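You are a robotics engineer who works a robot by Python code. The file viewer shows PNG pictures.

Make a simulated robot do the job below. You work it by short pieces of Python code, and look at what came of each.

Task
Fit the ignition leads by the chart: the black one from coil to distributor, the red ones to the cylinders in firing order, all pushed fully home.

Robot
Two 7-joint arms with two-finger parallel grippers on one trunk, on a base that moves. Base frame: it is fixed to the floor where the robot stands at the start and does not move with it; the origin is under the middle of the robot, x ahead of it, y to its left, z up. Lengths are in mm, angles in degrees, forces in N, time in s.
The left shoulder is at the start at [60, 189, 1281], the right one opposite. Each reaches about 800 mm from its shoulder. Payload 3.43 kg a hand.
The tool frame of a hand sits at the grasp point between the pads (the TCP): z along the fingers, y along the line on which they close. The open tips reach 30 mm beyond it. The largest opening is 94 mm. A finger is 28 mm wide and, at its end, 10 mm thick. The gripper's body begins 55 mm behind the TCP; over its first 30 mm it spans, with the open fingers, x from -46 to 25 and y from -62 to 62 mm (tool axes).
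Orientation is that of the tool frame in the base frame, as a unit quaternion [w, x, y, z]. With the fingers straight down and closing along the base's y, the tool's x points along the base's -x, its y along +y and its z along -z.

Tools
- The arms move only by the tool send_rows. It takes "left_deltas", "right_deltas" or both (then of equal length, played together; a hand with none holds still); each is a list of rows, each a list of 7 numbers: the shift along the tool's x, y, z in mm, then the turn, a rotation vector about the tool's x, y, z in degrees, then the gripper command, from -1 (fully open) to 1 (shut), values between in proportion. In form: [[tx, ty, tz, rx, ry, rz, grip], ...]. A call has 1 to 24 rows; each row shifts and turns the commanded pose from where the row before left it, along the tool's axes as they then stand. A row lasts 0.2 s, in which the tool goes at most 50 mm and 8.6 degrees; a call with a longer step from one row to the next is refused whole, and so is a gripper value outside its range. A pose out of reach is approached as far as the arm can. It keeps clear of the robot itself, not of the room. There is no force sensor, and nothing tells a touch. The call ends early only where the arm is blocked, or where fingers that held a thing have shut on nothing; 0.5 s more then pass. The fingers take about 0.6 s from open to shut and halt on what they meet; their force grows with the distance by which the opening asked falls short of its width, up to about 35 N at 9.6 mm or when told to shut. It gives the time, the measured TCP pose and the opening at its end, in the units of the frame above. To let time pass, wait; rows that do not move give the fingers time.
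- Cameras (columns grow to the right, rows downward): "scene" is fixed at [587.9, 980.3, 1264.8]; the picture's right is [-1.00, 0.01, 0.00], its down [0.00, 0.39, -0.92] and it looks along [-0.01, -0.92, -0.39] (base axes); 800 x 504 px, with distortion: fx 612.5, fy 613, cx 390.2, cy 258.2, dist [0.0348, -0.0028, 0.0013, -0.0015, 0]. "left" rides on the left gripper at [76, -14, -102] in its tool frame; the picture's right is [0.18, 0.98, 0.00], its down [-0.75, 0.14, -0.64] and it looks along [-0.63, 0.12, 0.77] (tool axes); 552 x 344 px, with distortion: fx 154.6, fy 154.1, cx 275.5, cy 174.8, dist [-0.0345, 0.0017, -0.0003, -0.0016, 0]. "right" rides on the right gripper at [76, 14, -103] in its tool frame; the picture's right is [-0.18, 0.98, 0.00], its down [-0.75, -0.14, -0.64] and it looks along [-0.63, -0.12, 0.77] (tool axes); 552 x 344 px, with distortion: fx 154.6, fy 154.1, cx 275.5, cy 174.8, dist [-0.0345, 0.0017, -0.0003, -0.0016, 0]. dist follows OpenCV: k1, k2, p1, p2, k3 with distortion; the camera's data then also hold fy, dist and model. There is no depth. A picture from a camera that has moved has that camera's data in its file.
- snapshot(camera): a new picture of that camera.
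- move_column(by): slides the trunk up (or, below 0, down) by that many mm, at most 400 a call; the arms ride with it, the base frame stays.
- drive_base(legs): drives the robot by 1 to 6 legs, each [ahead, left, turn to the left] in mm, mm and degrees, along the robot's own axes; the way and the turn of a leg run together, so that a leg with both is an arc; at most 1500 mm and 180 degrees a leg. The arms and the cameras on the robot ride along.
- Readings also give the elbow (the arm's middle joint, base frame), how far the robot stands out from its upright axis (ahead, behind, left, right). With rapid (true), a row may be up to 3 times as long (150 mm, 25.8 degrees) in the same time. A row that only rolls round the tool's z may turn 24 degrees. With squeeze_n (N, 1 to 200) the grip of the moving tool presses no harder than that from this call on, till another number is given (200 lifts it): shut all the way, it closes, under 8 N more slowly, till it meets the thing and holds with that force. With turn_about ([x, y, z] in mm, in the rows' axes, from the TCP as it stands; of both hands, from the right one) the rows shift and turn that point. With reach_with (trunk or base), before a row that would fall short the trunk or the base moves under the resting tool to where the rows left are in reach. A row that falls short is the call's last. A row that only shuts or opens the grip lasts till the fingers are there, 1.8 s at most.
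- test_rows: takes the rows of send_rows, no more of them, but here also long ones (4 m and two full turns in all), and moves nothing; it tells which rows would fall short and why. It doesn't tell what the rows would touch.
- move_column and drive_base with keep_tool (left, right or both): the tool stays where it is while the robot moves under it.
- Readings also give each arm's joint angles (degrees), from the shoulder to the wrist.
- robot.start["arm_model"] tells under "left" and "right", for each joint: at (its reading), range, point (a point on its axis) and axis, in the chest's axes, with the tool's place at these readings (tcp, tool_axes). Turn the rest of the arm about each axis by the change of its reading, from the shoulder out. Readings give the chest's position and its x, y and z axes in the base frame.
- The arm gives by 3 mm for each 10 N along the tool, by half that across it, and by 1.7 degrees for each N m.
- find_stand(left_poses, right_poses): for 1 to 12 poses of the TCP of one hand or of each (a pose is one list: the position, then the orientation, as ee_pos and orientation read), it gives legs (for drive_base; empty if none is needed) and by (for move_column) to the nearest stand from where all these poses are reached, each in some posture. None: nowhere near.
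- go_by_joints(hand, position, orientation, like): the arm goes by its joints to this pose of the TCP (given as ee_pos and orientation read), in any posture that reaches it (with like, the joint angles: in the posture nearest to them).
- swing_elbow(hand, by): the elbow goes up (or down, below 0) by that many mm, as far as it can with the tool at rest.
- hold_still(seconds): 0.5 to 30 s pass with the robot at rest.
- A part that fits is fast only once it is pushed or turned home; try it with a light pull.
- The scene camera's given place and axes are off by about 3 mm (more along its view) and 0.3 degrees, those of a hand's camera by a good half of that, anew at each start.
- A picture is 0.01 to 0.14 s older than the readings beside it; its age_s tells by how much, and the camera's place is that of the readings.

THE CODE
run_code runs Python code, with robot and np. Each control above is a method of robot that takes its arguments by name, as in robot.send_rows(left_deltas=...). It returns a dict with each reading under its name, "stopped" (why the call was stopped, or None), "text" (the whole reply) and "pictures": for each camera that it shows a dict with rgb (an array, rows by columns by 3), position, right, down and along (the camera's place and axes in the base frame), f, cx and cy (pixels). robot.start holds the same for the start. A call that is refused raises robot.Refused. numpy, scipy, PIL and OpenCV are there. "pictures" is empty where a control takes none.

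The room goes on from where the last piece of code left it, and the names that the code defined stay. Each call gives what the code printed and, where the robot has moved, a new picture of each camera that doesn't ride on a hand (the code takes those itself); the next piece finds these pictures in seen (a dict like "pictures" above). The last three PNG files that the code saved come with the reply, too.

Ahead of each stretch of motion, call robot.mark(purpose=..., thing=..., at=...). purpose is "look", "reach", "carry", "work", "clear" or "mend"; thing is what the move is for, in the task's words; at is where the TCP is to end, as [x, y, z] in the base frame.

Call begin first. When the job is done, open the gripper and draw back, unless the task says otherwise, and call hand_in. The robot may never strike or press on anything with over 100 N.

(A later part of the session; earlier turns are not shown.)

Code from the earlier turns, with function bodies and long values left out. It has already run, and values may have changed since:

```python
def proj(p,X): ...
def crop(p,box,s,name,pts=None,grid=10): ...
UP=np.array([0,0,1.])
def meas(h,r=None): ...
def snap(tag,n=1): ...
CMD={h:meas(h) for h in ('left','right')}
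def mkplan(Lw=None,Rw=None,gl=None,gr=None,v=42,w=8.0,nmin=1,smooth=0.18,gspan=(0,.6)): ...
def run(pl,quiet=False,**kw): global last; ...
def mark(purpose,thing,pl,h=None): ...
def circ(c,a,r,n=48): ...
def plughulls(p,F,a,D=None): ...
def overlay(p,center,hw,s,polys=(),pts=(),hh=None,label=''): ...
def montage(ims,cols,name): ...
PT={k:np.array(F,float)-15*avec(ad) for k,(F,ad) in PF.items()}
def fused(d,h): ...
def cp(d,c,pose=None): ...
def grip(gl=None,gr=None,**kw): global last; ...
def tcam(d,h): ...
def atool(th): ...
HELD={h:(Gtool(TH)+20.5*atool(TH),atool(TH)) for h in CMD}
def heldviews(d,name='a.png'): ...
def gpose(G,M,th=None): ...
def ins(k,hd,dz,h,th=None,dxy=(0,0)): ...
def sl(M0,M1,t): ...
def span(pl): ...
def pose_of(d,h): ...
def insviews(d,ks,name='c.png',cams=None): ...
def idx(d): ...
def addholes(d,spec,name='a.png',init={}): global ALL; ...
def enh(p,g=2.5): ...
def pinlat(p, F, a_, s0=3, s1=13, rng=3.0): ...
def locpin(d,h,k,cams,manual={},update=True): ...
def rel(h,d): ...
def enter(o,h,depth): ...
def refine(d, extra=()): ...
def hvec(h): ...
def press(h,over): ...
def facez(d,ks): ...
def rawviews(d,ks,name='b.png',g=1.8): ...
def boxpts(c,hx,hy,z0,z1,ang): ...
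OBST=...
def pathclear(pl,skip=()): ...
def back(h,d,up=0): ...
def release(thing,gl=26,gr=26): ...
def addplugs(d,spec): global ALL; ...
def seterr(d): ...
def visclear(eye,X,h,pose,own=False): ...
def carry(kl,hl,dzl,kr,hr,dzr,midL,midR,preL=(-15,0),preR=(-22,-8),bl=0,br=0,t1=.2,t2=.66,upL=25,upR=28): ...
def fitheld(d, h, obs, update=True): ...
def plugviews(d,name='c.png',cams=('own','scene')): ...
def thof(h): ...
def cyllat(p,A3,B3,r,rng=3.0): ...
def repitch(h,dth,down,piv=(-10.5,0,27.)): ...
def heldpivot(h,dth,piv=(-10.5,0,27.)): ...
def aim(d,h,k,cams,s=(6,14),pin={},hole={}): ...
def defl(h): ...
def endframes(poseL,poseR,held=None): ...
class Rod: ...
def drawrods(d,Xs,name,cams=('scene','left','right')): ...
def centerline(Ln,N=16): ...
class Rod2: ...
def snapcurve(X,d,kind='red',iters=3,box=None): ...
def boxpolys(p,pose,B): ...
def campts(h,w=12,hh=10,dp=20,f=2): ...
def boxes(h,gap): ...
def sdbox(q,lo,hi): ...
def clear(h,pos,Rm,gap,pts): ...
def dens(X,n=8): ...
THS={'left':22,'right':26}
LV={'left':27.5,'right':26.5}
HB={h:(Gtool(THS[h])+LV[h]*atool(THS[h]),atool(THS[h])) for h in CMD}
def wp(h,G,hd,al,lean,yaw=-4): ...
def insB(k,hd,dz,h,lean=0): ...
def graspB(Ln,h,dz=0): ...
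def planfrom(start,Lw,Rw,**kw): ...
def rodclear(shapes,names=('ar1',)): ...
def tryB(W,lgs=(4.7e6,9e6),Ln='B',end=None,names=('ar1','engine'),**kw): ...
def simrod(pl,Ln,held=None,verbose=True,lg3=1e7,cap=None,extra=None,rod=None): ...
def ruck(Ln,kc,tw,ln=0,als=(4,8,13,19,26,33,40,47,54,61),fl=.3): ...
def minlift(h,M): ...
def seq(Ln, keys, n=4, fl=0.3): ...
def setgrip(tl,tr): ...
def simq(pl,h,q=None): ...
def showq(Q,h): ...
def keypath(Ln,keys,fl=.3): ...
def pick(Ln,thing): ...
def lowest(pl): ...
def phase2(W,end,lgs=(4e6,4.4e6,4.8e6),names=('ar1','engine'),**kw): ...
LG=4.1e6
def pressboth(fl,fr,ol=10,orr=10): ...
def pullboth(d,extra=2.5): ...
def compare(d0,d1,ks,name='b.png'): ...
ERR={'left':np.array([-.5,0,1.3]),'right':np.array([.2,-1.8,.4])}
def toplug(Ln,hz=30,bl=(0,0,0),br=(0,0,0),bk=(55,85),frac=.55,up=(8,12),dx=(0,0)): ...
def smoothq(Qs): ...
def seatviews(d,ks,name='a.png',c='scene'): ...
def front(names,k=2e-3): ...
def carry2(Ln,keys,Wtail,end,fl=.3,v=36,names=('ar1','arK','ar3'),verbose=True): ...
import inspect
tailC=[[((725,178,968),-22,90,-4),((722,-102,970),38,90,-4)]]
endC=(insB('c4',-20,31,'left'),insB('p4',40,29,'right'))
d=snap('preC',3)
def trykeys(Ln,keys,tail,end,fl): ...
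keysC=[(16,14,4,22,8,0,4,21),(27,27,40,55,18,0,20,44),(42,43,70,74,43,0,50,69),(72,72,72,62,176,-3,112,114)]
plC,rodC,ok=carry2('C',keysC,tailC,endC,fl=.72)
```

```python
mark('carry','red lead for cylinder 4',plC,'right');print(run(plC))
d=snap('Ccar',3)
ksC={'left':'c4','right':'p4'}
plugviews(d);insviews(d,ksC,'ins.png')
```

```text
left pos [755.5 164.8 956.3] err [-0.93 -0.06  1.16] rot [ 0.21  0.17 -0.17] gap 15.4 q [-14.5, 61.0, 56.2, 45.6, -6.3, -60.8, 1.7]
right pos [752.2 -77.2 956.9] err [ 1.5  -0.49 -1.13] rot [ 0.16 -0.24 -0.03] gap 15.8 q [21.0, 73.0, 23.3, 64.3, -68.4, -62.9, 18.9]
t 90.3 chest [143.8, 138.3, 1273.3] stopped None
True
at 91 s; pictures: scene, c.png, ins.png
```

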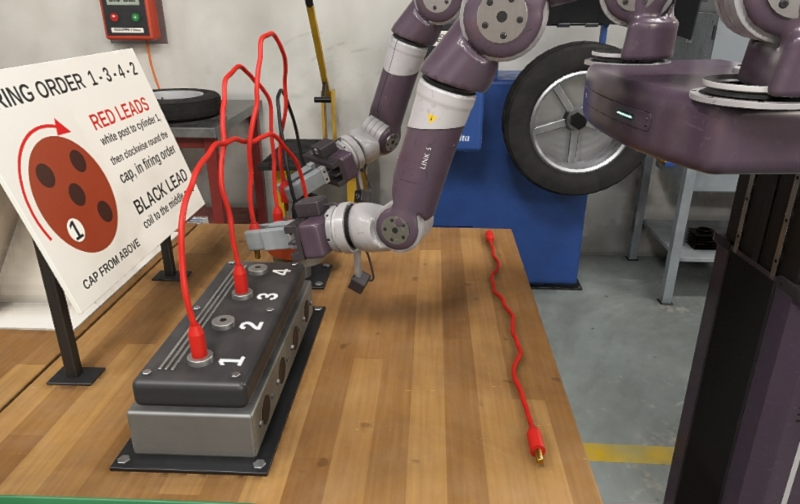

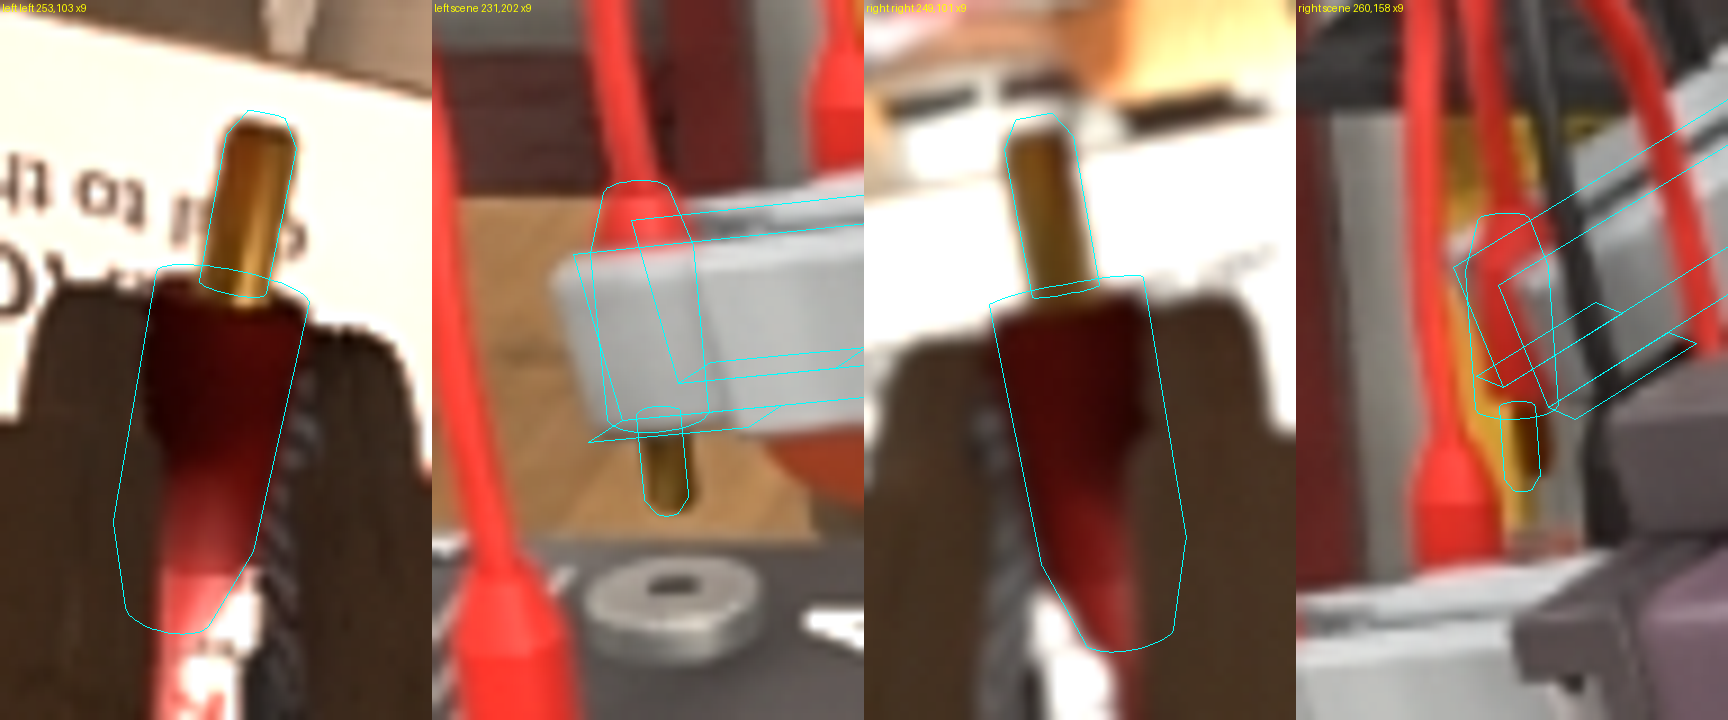

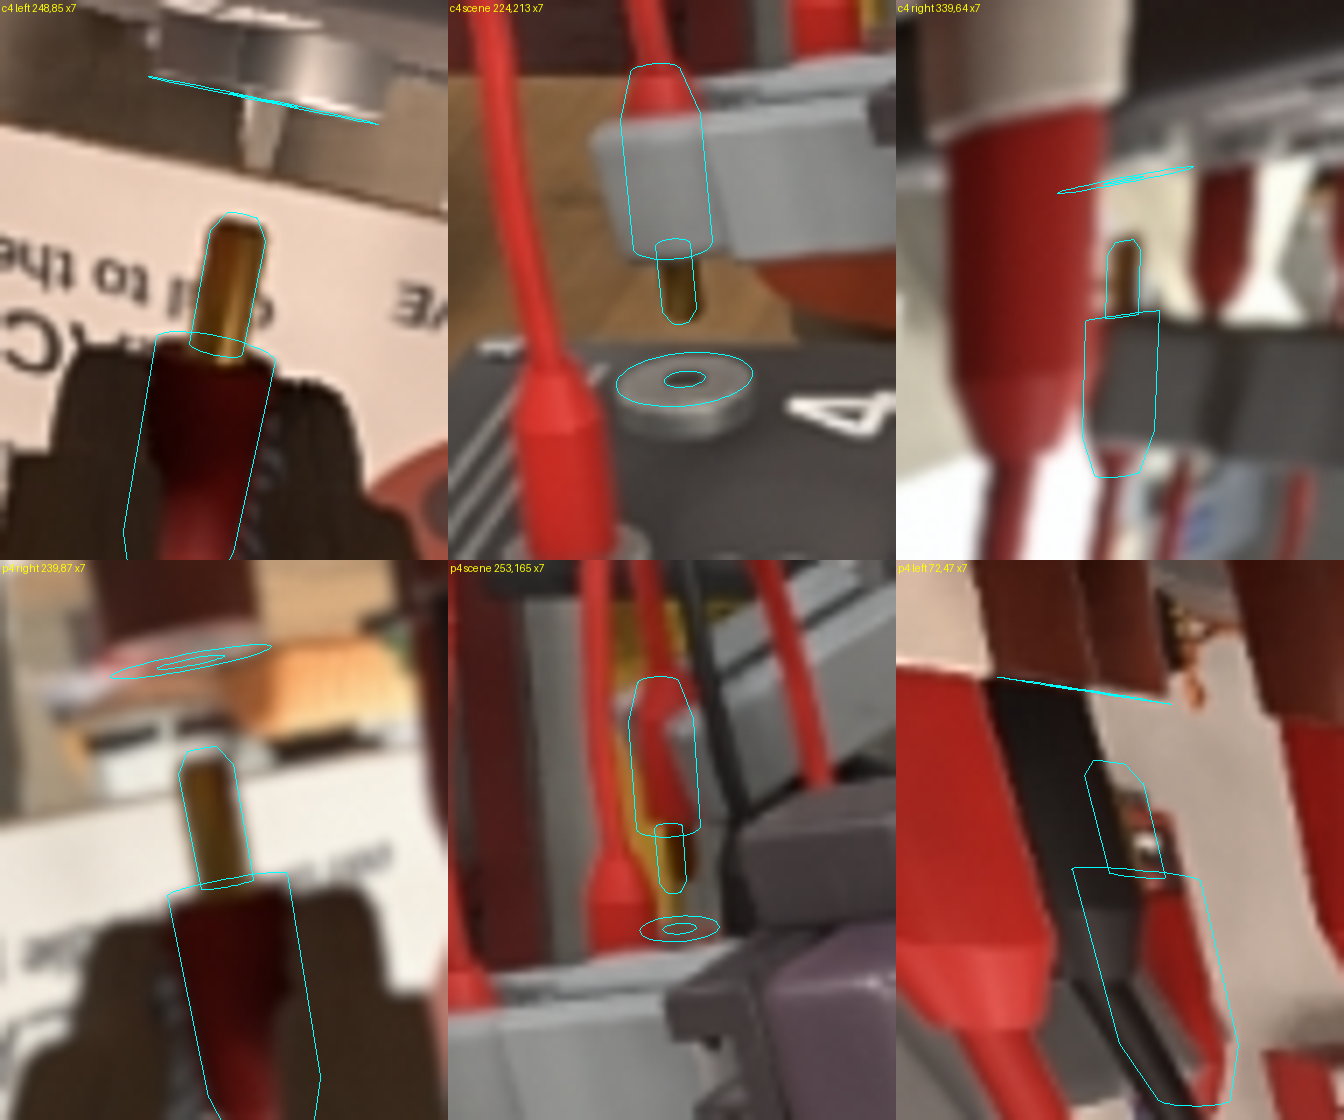

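```python
d=snap('Ccar2',4)
oL,i1=aim(d,'left','c4',('left','scene'),hole={'left':cyllat(cp(d,'left'),PT['c4']-UP*2,PT['c4']-UP*6,13.6,2)[0]})
oR,i2=aim(d,'right','p4',('right','scene'),s=(5,13),hole={'right':cyllat(cp(d,'right'),PT['p4']-UP*3,PT['p4']-UP*9,9.8,2)[0]})
montage(i1+i2,4,'a.png')
seterr(d)
```

```text
left: n [0.25 0.97] pin -0.04 (dw 0.36) hole 0.46
   hole dz 0.13
  scene: n [-0.97 -0.23] pin 1.0 (dw 0.43) hole 0.06
left tip - hole [-1.26 -0.12 13.34] model corr [-0.88 -0.29]
  right: n [-0.56  0.83] pin -0.36 (dw 0.0) hole -0.18
   hole dz 0.28
  scene: n [-0.99 -0.17] pin 2.63 (dw 0.18) hole 0.74
right tip - hole [-0.83 -1.44 10.07] model corr [-1.65 -1.31]
ERR {'left': array([-0.74, -0.56,  0.96]), 'right': array([ 0.82, -1.05, -1.45])}
at 91 s; pictures: a.png
```

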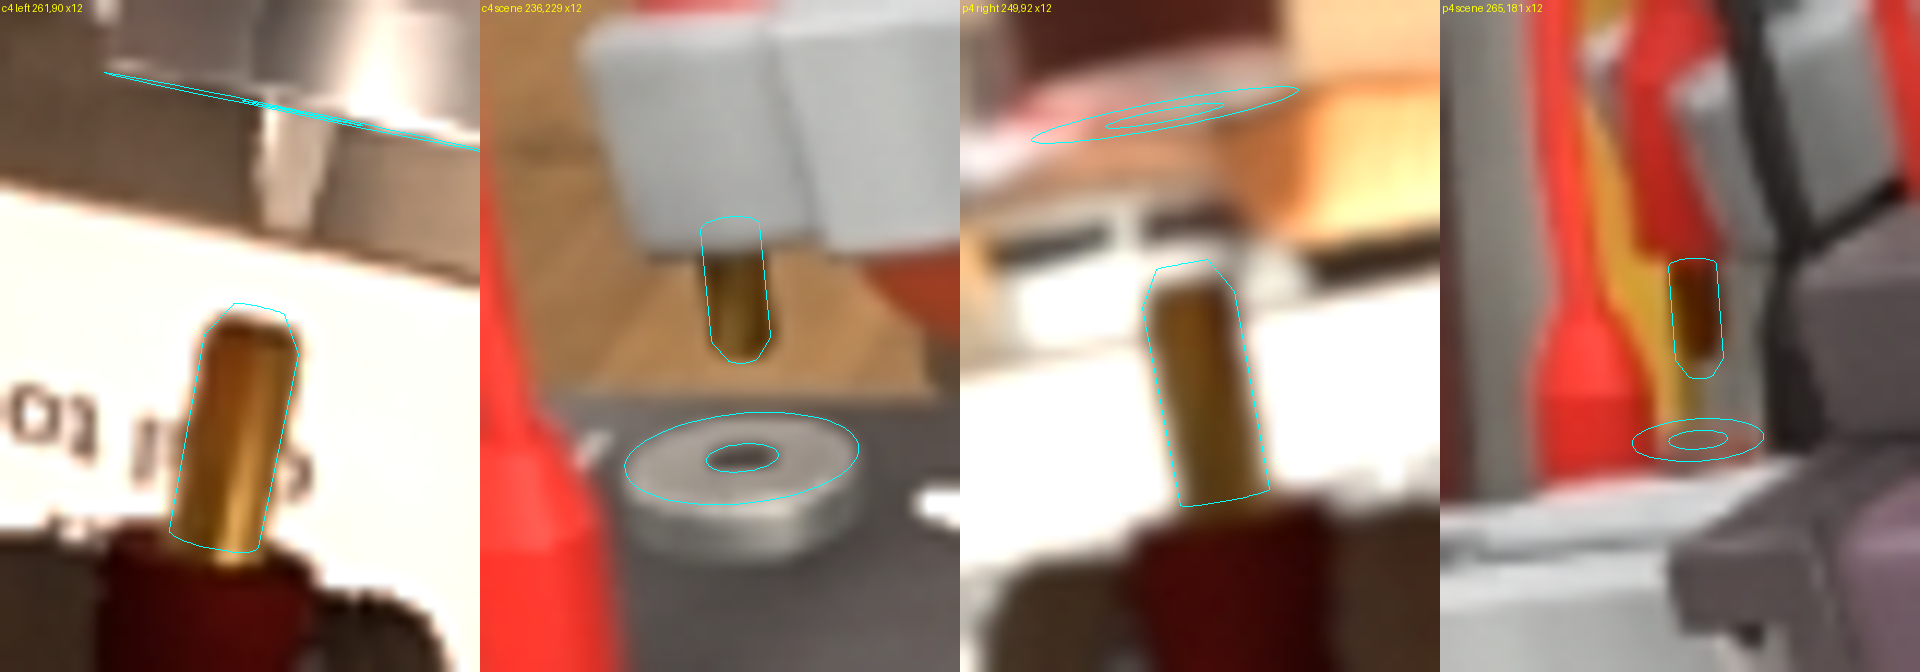

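```python
oR2=np.array([-.7,-1.2,oR[2]+.8]);oL2=oL+[0,0,.5]
pl=mkplan(enter(oL2,'left',5),enter(oR2,'right',5),v=4.5,smooth=.1)
mark('work','red lead for cylinder 4',pl);print(run(pl))
d=snap('Cent',3);print({h:round(defl(h),2) for h in CMD});facez(d,ksC);rawviews(d,ksC)
```

```text
left pos [757.6 165.5 937.1] err [-0.09  0.52  0.79] rot [ 0.09  0.03 -0.25] gap 15.4 q [-14.4, 66.3, 54.0, 42.2, -6.5, -60.7, 1.9]
right pos [751.8 -76.6 944.3] err [ 0.4  -1.09  2.13] rot [ 0.15 -0.42  0.06] gap 15.8 q [20.8, 76.4, 22.6, 61.5, -68.3, -63.1, 19.0]
t 92.4 chest [142.0, 138.8, 1273.3] stopped None
True
{'left': np.float64(-0.17), 'right': np.float64(3.58)}
left face - socket [ 1.92  0.72 11.81] actual-cmd [0.21 0.03 1.2 ]
right face - socket [ 1.14  1.09 14.86] actual-cmd [ 0.44 -1.09  2.1 ]
at 92 s; pictures: scene, b.png
```

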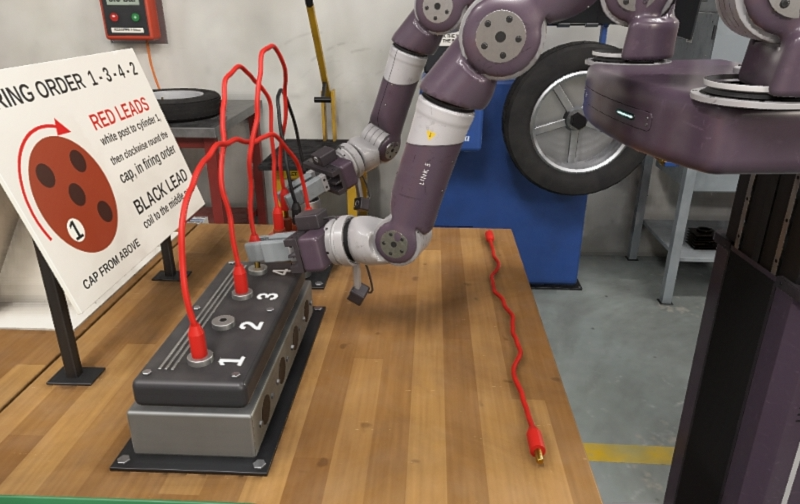

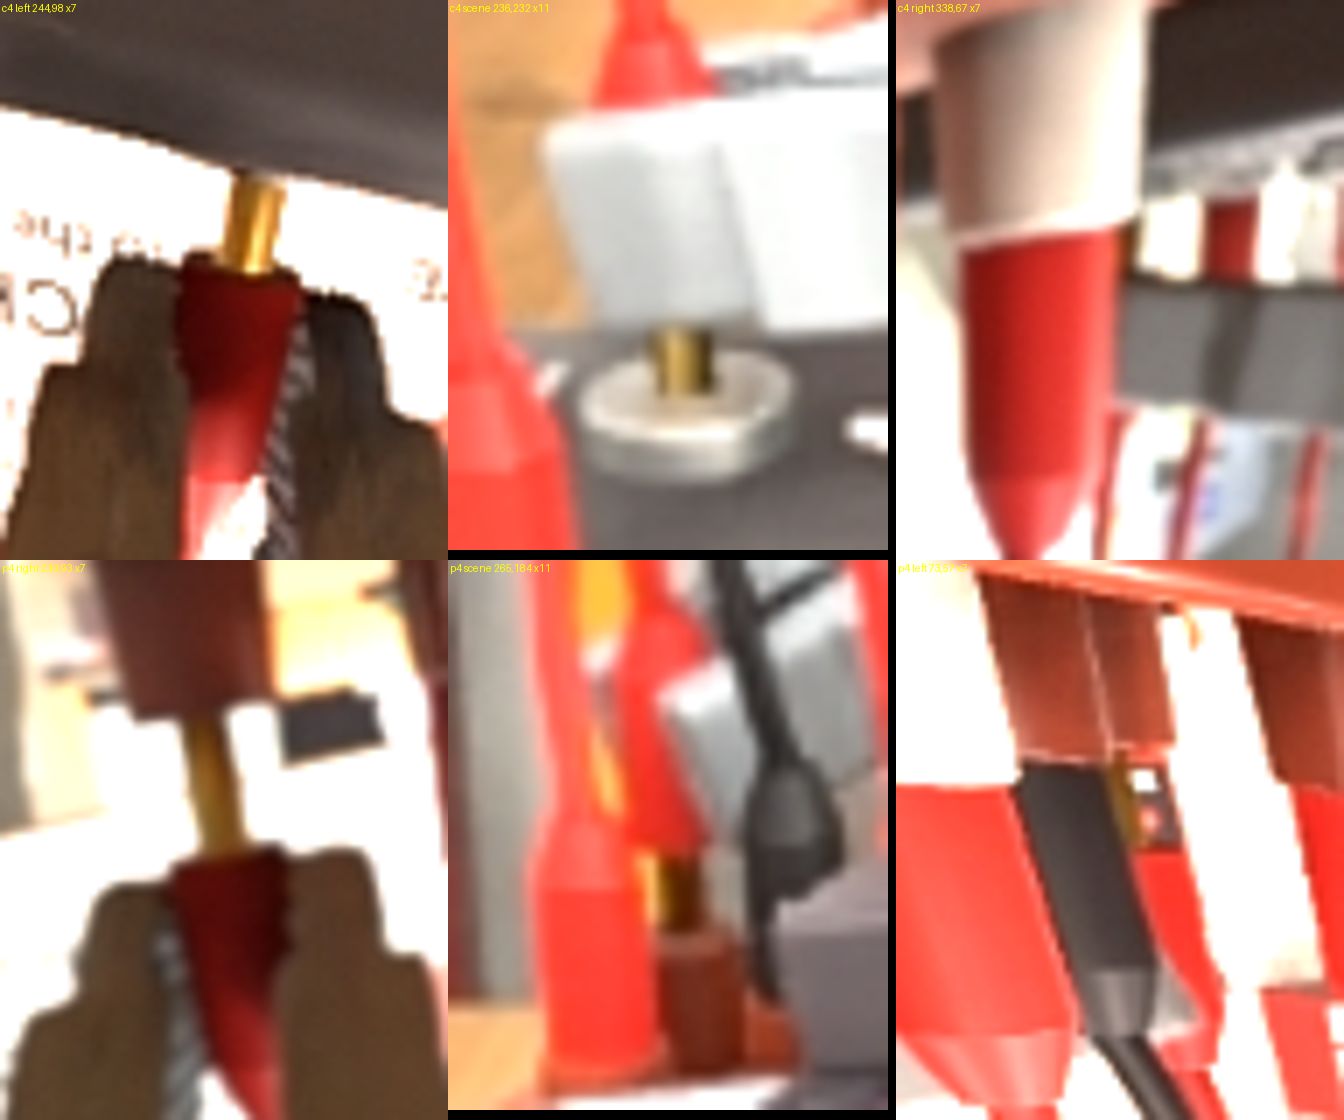

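```python
d=snap('Cent2',6)
t,M=pose_of(d,'right');F=t+M@HELD['right'][0];a_=M@HELD['right'][1];print(F-PT['p4'],a_)
ims=[]
for c,s,hw in (('right',14,20),('scene',22,13),('left',18,16)):
    p=cp(d,c);print(c,p['position'])
    ctr=proj(p,PT['p4']+UP*6)
    pol=[plughulls(p,F,a_)[1],plughulls(p,F,a_)[0],proj(p,circ(PT['p4'],UP,9.8)),proj(p,circ(PT['p4']-UP*15,UP,9.8))]
    ims.append(overlay(enh(p,1.3),ctr,hw,s,pol,label=c))
for c,s,hw in (('right',14,20),('scene',22,13),('left',18,16)):
    p=cp(d,c);ims.append(overlay(p,proj(p,PT['p4']+UP*6),hw,s,[],label=c))
montage(ims,3,'a.png')
```

```text
[ 1.14  1.09 14.86] [ 0.01  0.   -1.  ]
right [ 650.59 -141.97  905.39]
scene [ 588.14  981.98 1266.27]
left [642.75 192.46 883.4 ]
at 92 s; pictures: a.png
```

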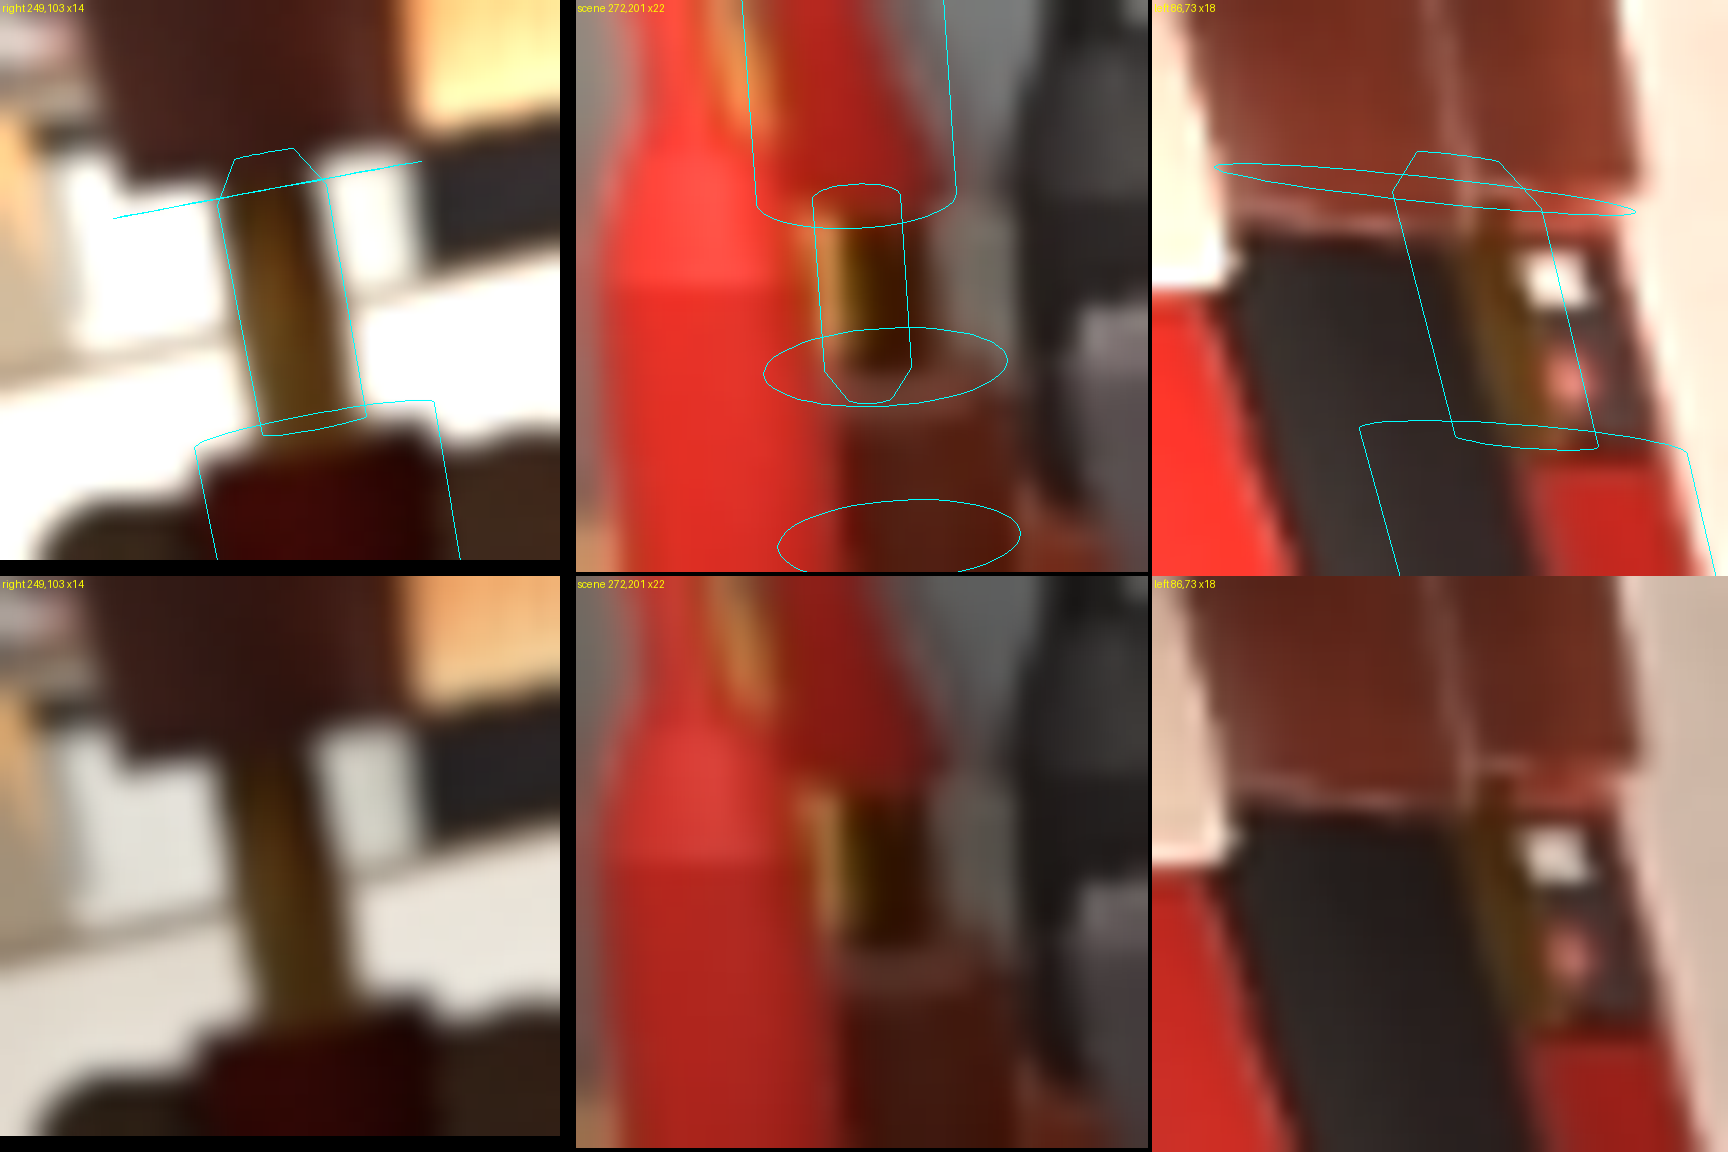

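```python
z0={h:meas(h)[0][2] for h in CMD}
pl=mkplan([rel('left',-UP*2)],[rel('right',-UP*4.5)],v=4.5,smooth=0)
run(pl)
mv={h:z0[h]-meas(h)[0][2] for h in CMD};print(mv)
if mv['right']>3:
    fl_=11.8+1.0-mv['left'];fr_=14.86+1.0-mv['right']-.5
    print(pressboth(fl_,fr_))
d0=snap('Cprs',3);facez(d0,ksC);rawviews(d0,ksC)
```

```text
left pos [757.4 165.  935.8] err [-0.29  0.02  1.49] rot [ 0.09  0.03 -0.25] gap 15.4 q [-14.4, 66.7, 53.8, 42.0, -6.6, -60.8, 1.9]
right pos [752.5 -75.9 939.8] err [ 1.1  -0.39  2.13] rot [ 0.38 -0.58  0.08] gap 15.8 q [20.8, 77.5, 22.3, 60.5, -68.2, -63.2, 19.0]
t 93.3 chest [142.1, 139.2, 1273.2] stopped None
{'left': np.float64(1.3000000000000682), 'right': np.float64(4.5)}
left pos [757.4 164.8 923.7] err [-1.89 -0.18 10.89] rot [-0.27 -1.07 -0.22] gap 15.4 q [-14.2, 72.4, 51.0, 38.3, -6.8, -60.7, 2.2]
right pos [752.5 -76.9 927.6] err [-0.5  -1.39 10.79] rot [ 0.8  -1.47  0.14] gap 15.8 q [20.7, 82.3, 20.5, 56.2, -68.7, -63.3, 20.3]
t 94.9 chest [136.3, 139.1, 1275.6] stopped None
True
left face - socket [ 1.75 -0.11 -1.68] actual-cmd [-1.98 -0.63 10.69]
right face - socket [ 2.2   1.24 -1.75] actual-cmd [-0.47 -1.16 10.37]
at 95 s; pictures: scene, b.png
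```

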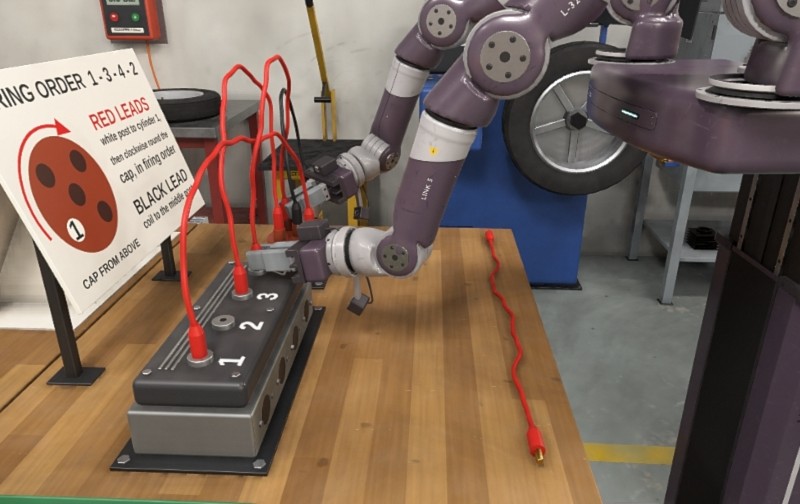

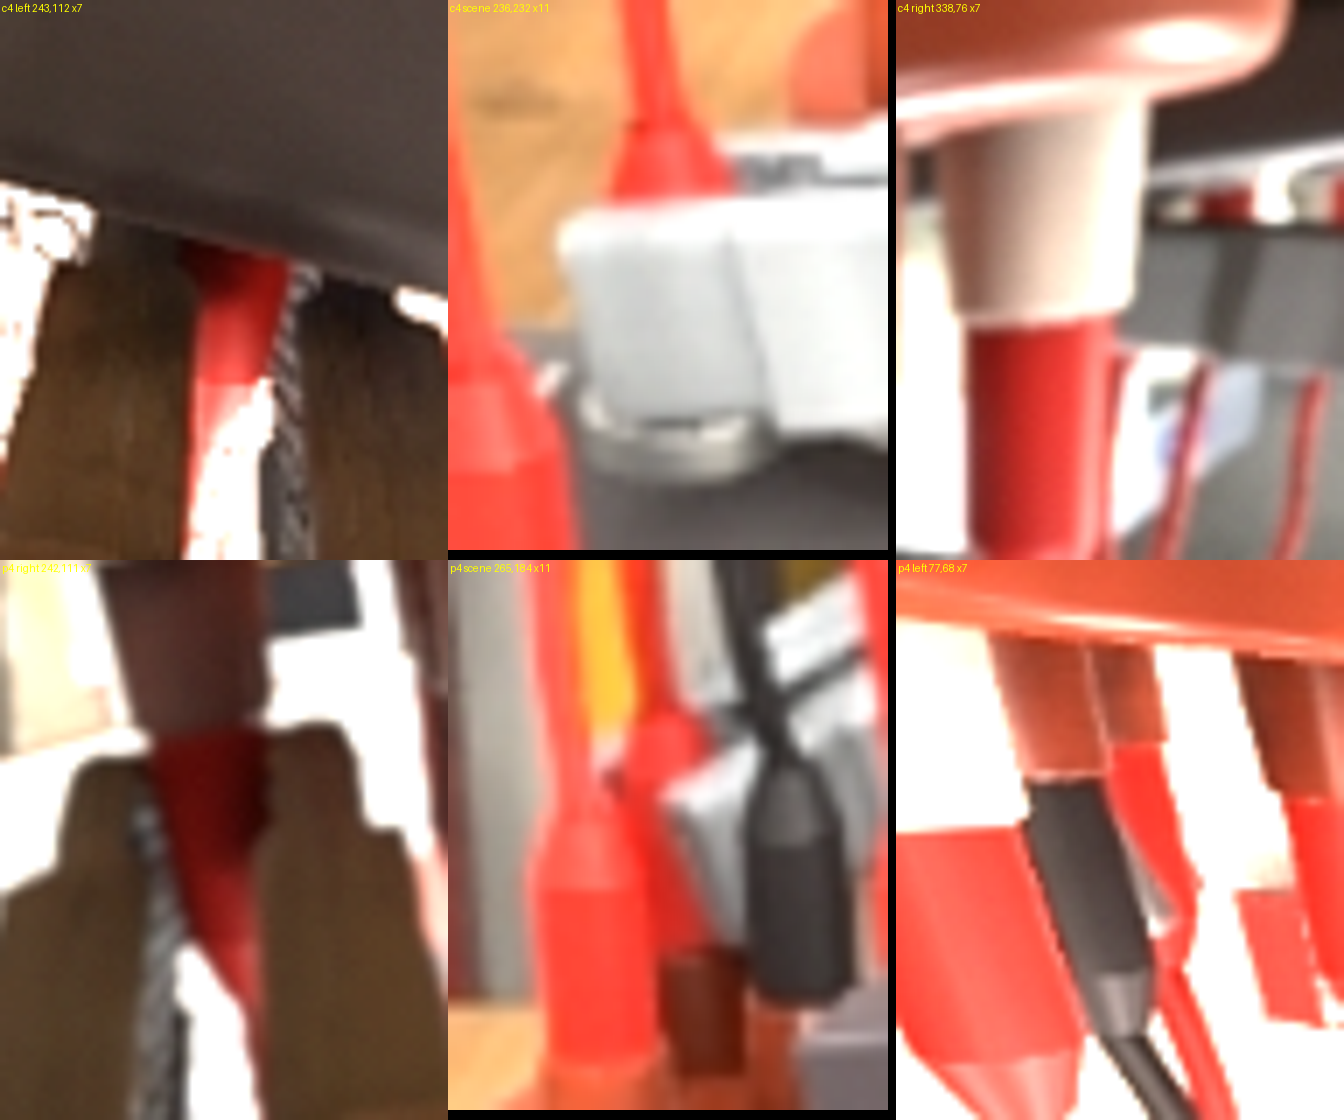

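```python
ERR['left'][2]=0;ERR['right'][2]=-.6
print(pullboth(d0))
d1=snap('Cpull',3);facez(d1,ksC);compare(d0,d1,ksC)
```

```text
left pos [756.7 165.  924.5] err [-0.99  0.02 -1.5 ] rot [ 0.12  0.28 -0.41] gap 15.4 q [-14.3, 69.0, 53.0, 40.8, -6.7, -60.9, 2.0]
right pos [752.1 -77.1 926.8] err [ 0.7  -1.59 -3.48] rot [ 0.17 -0.11  0.34] gap 15.8 q [20.7, 79.1, 22.0, 59.3, -68.5, -62.8, 19.1]
t 95.9 chest [145.0, 138.6, 1273.1] stopped None
True
left face - socket [ 1.36  0.84 -0.81] actual-cmd [-0.26  0.2  -1.03]
right face - socket [ 1.7   0.67 -2.17] actual-cmd [ 1.19 -1.5  -2.88]
at 96 s; pictures: scene, b.png
```

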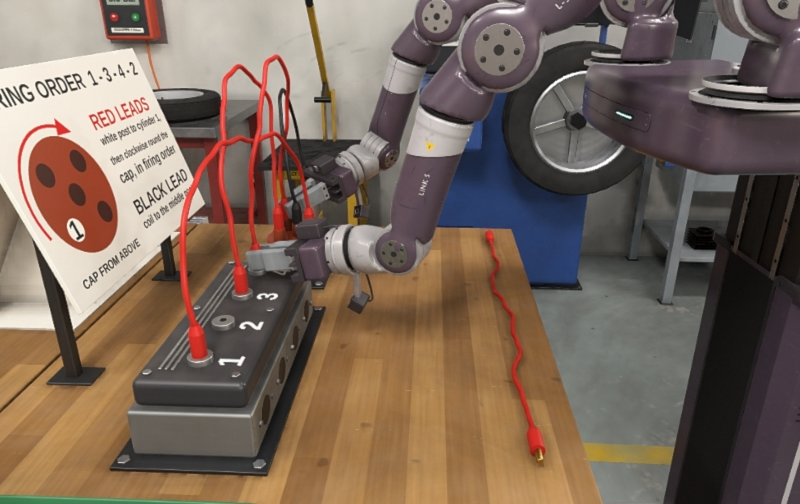

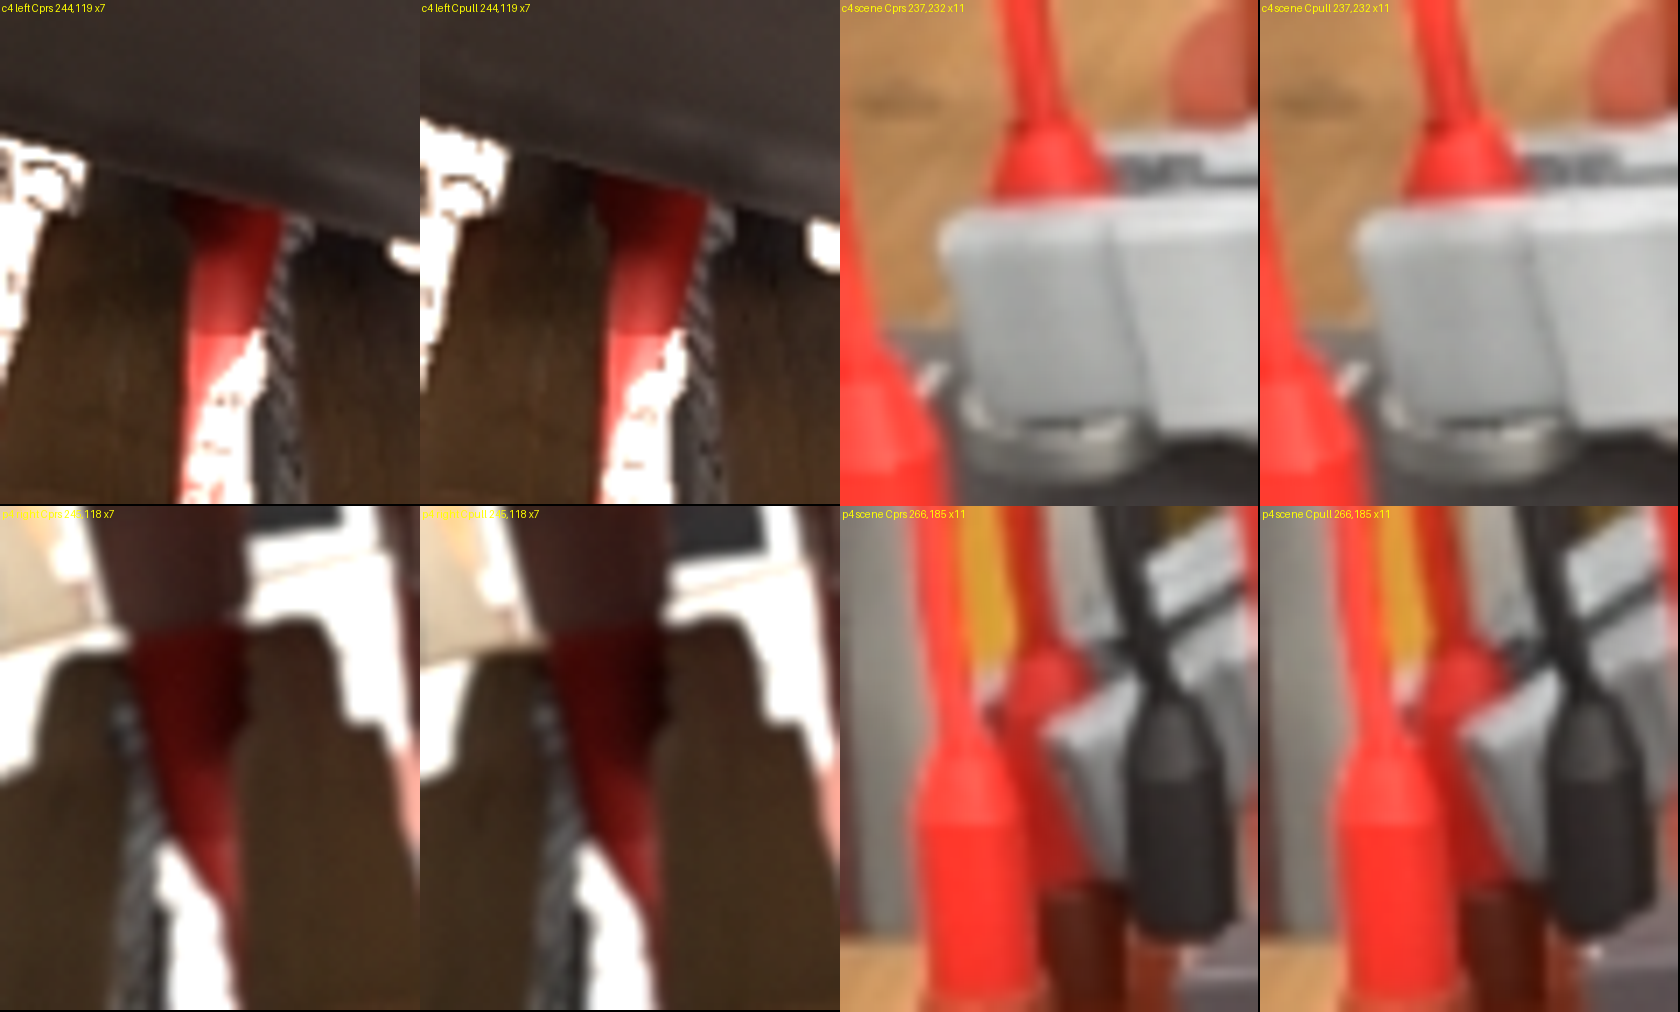

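```python
seatviews(d1,['c1','c3','c4','p3','p4'],'seat.png')
print(OBST['leads'].shape, OBST['leads'][[0,-1]])
print({h:HB[h] for h in HB}, THS, LV)
```

```text
(131, 3) [[ 422.97  407.2   808.5 ]
 [ 376.51 -209.66  816.53]]
{'left': (array([16.2 ,  0.  , 29.26]), array([0.98, 0.  , 0.21])), 'right': (array([14.73,  0.  , 32.49]), array([0.95, 0.  , 0.33]))} {'left': 12, 'right': 19} {'left': np.float64(29.38813282054656), 'right': np.float64(27.974520116780873)}
at 96 s; pictures: seat.png
```

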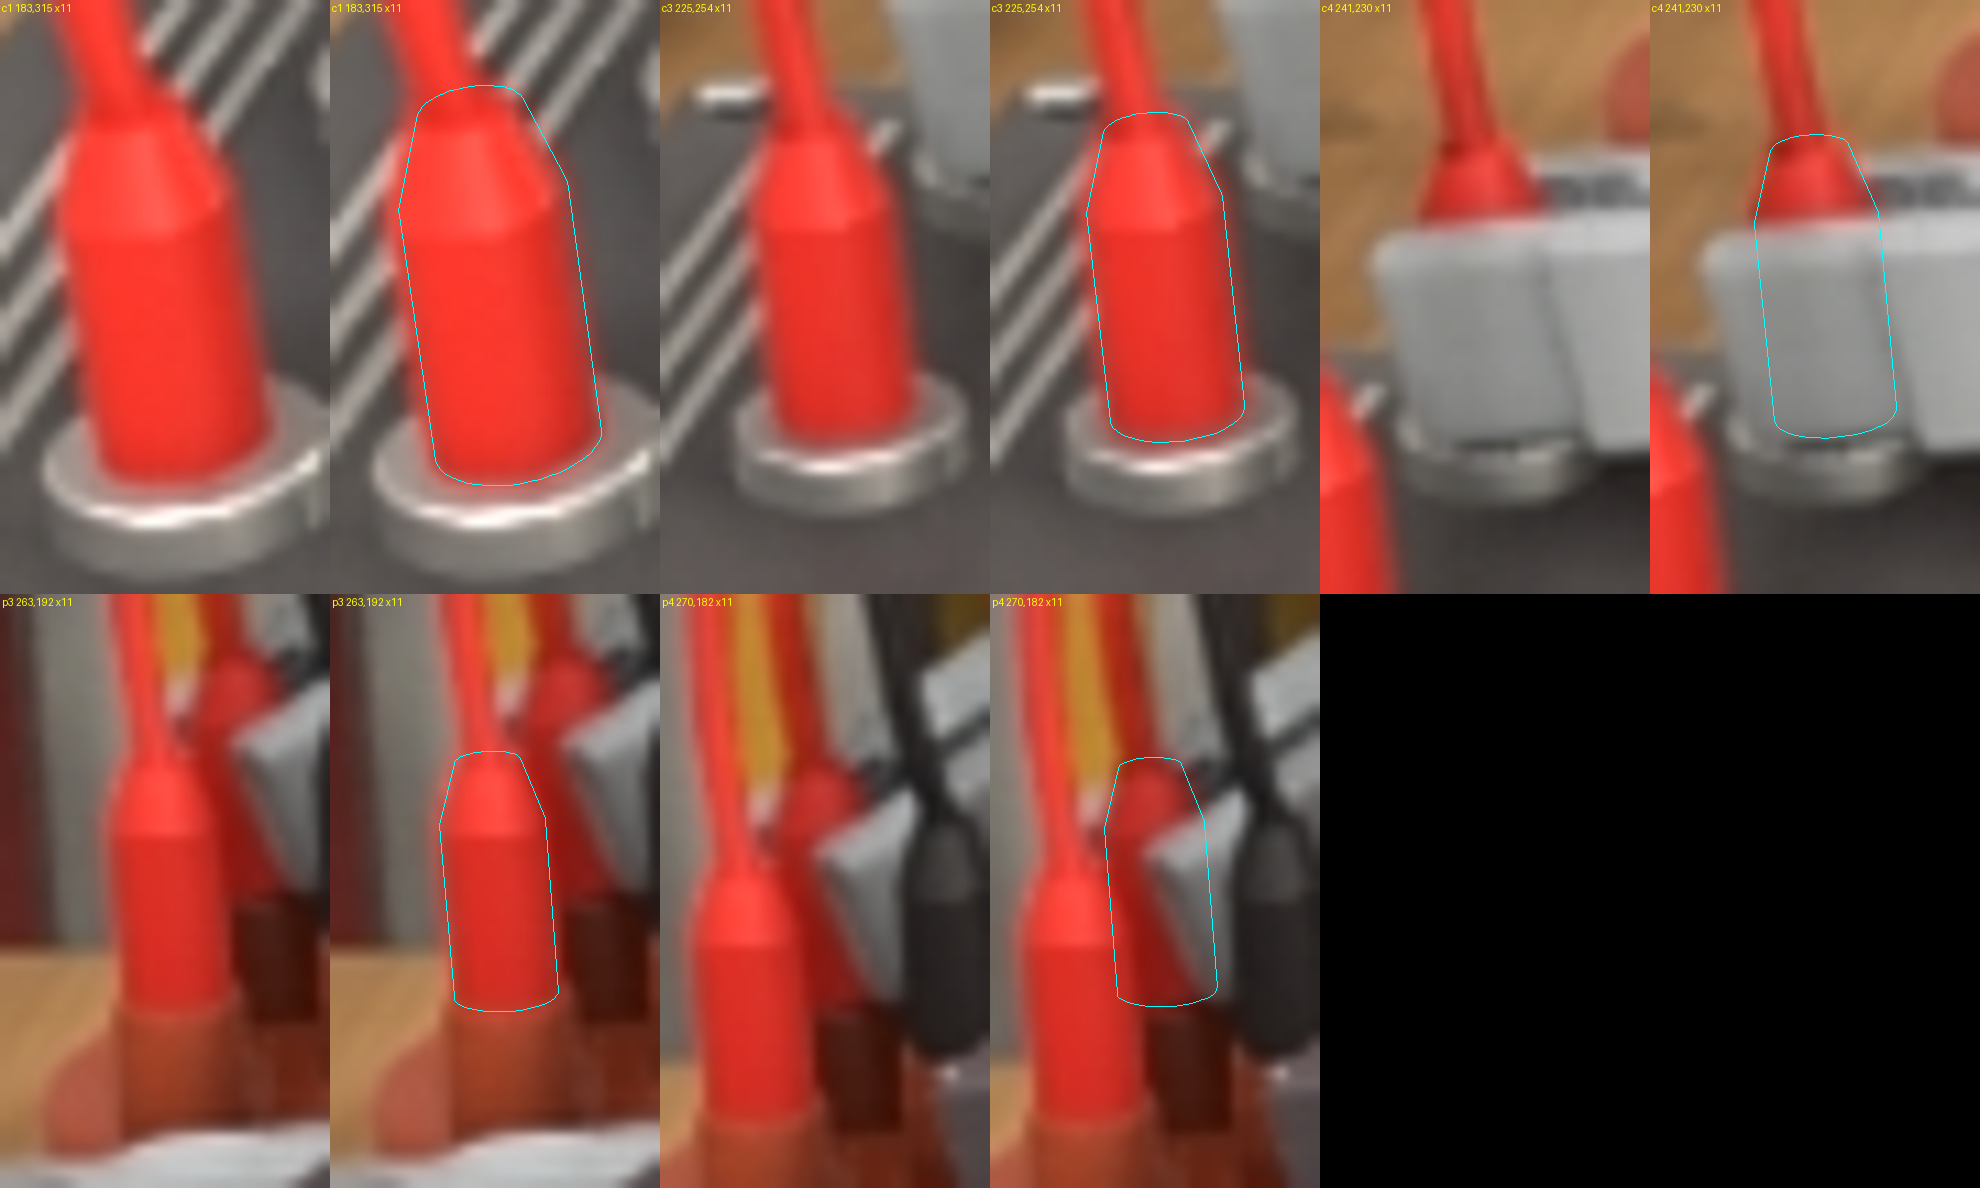

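```python
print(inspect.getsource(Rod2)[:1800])
# arch 4, kept in front of the others
plx={h:(plC[h][0]+[CMD[h]],None) for h in CMD}
rod4,sh4,_=simrod(plx,'C',HB,False,LG,extra=front(('ar1','arK','ar3')))
drawrods(d1,[rod4.X,OBST['ar1'][::6],OBST['ar3'][::6],OBST['arK'][::6]],'rod4.png');print(rod4.X.round())
```

```text
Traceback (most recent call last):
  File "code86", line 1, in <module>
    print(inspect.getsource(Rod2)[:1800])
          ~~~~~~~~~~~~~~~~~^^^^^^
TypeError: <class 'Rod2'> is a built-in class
at 96 s; pictures: none, as the robot has not moved
```

```python
plx={h:(plC[h][0]+[CMD[h]],None) for h in CMD}
rod4,sh4,_=simrod(plx,'C',HB,False,LG,extra=front(('ar1','arK','ar3')))
drawrods(d1,[rod4.X],'rod4.png');print(rod4.X.round())
crop(cp(d1,'scene'),(160,40,400,300),5,'z.png',grid=0)
```

```text
[[ 781.  156.  942.]
 [ 778.  157.  979.]
 [ 769.  156. 1016.]
 [ 761.  160. 1053.]
 [ 749.  152. 1087.]
 [ 739.  142. 1122.]
 [ 730.  124. 1154.]
 [ 725.   98. 1180.]
 [ 720.   61. 1184.]
 [ 719.   26. 1169.]
 [ 722.   -2. 1144.]
 [ 731.  -30. 1121.]
 [ 740.  -46. 1088.]
 [ 750.  -55. 1053.]
 [ 763.  -63. 1018.]
 [ 769.  -62.  981.]
 [ 771.  -59.  944.]]
at 96 s; pictures: rod4.png, z.png
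```

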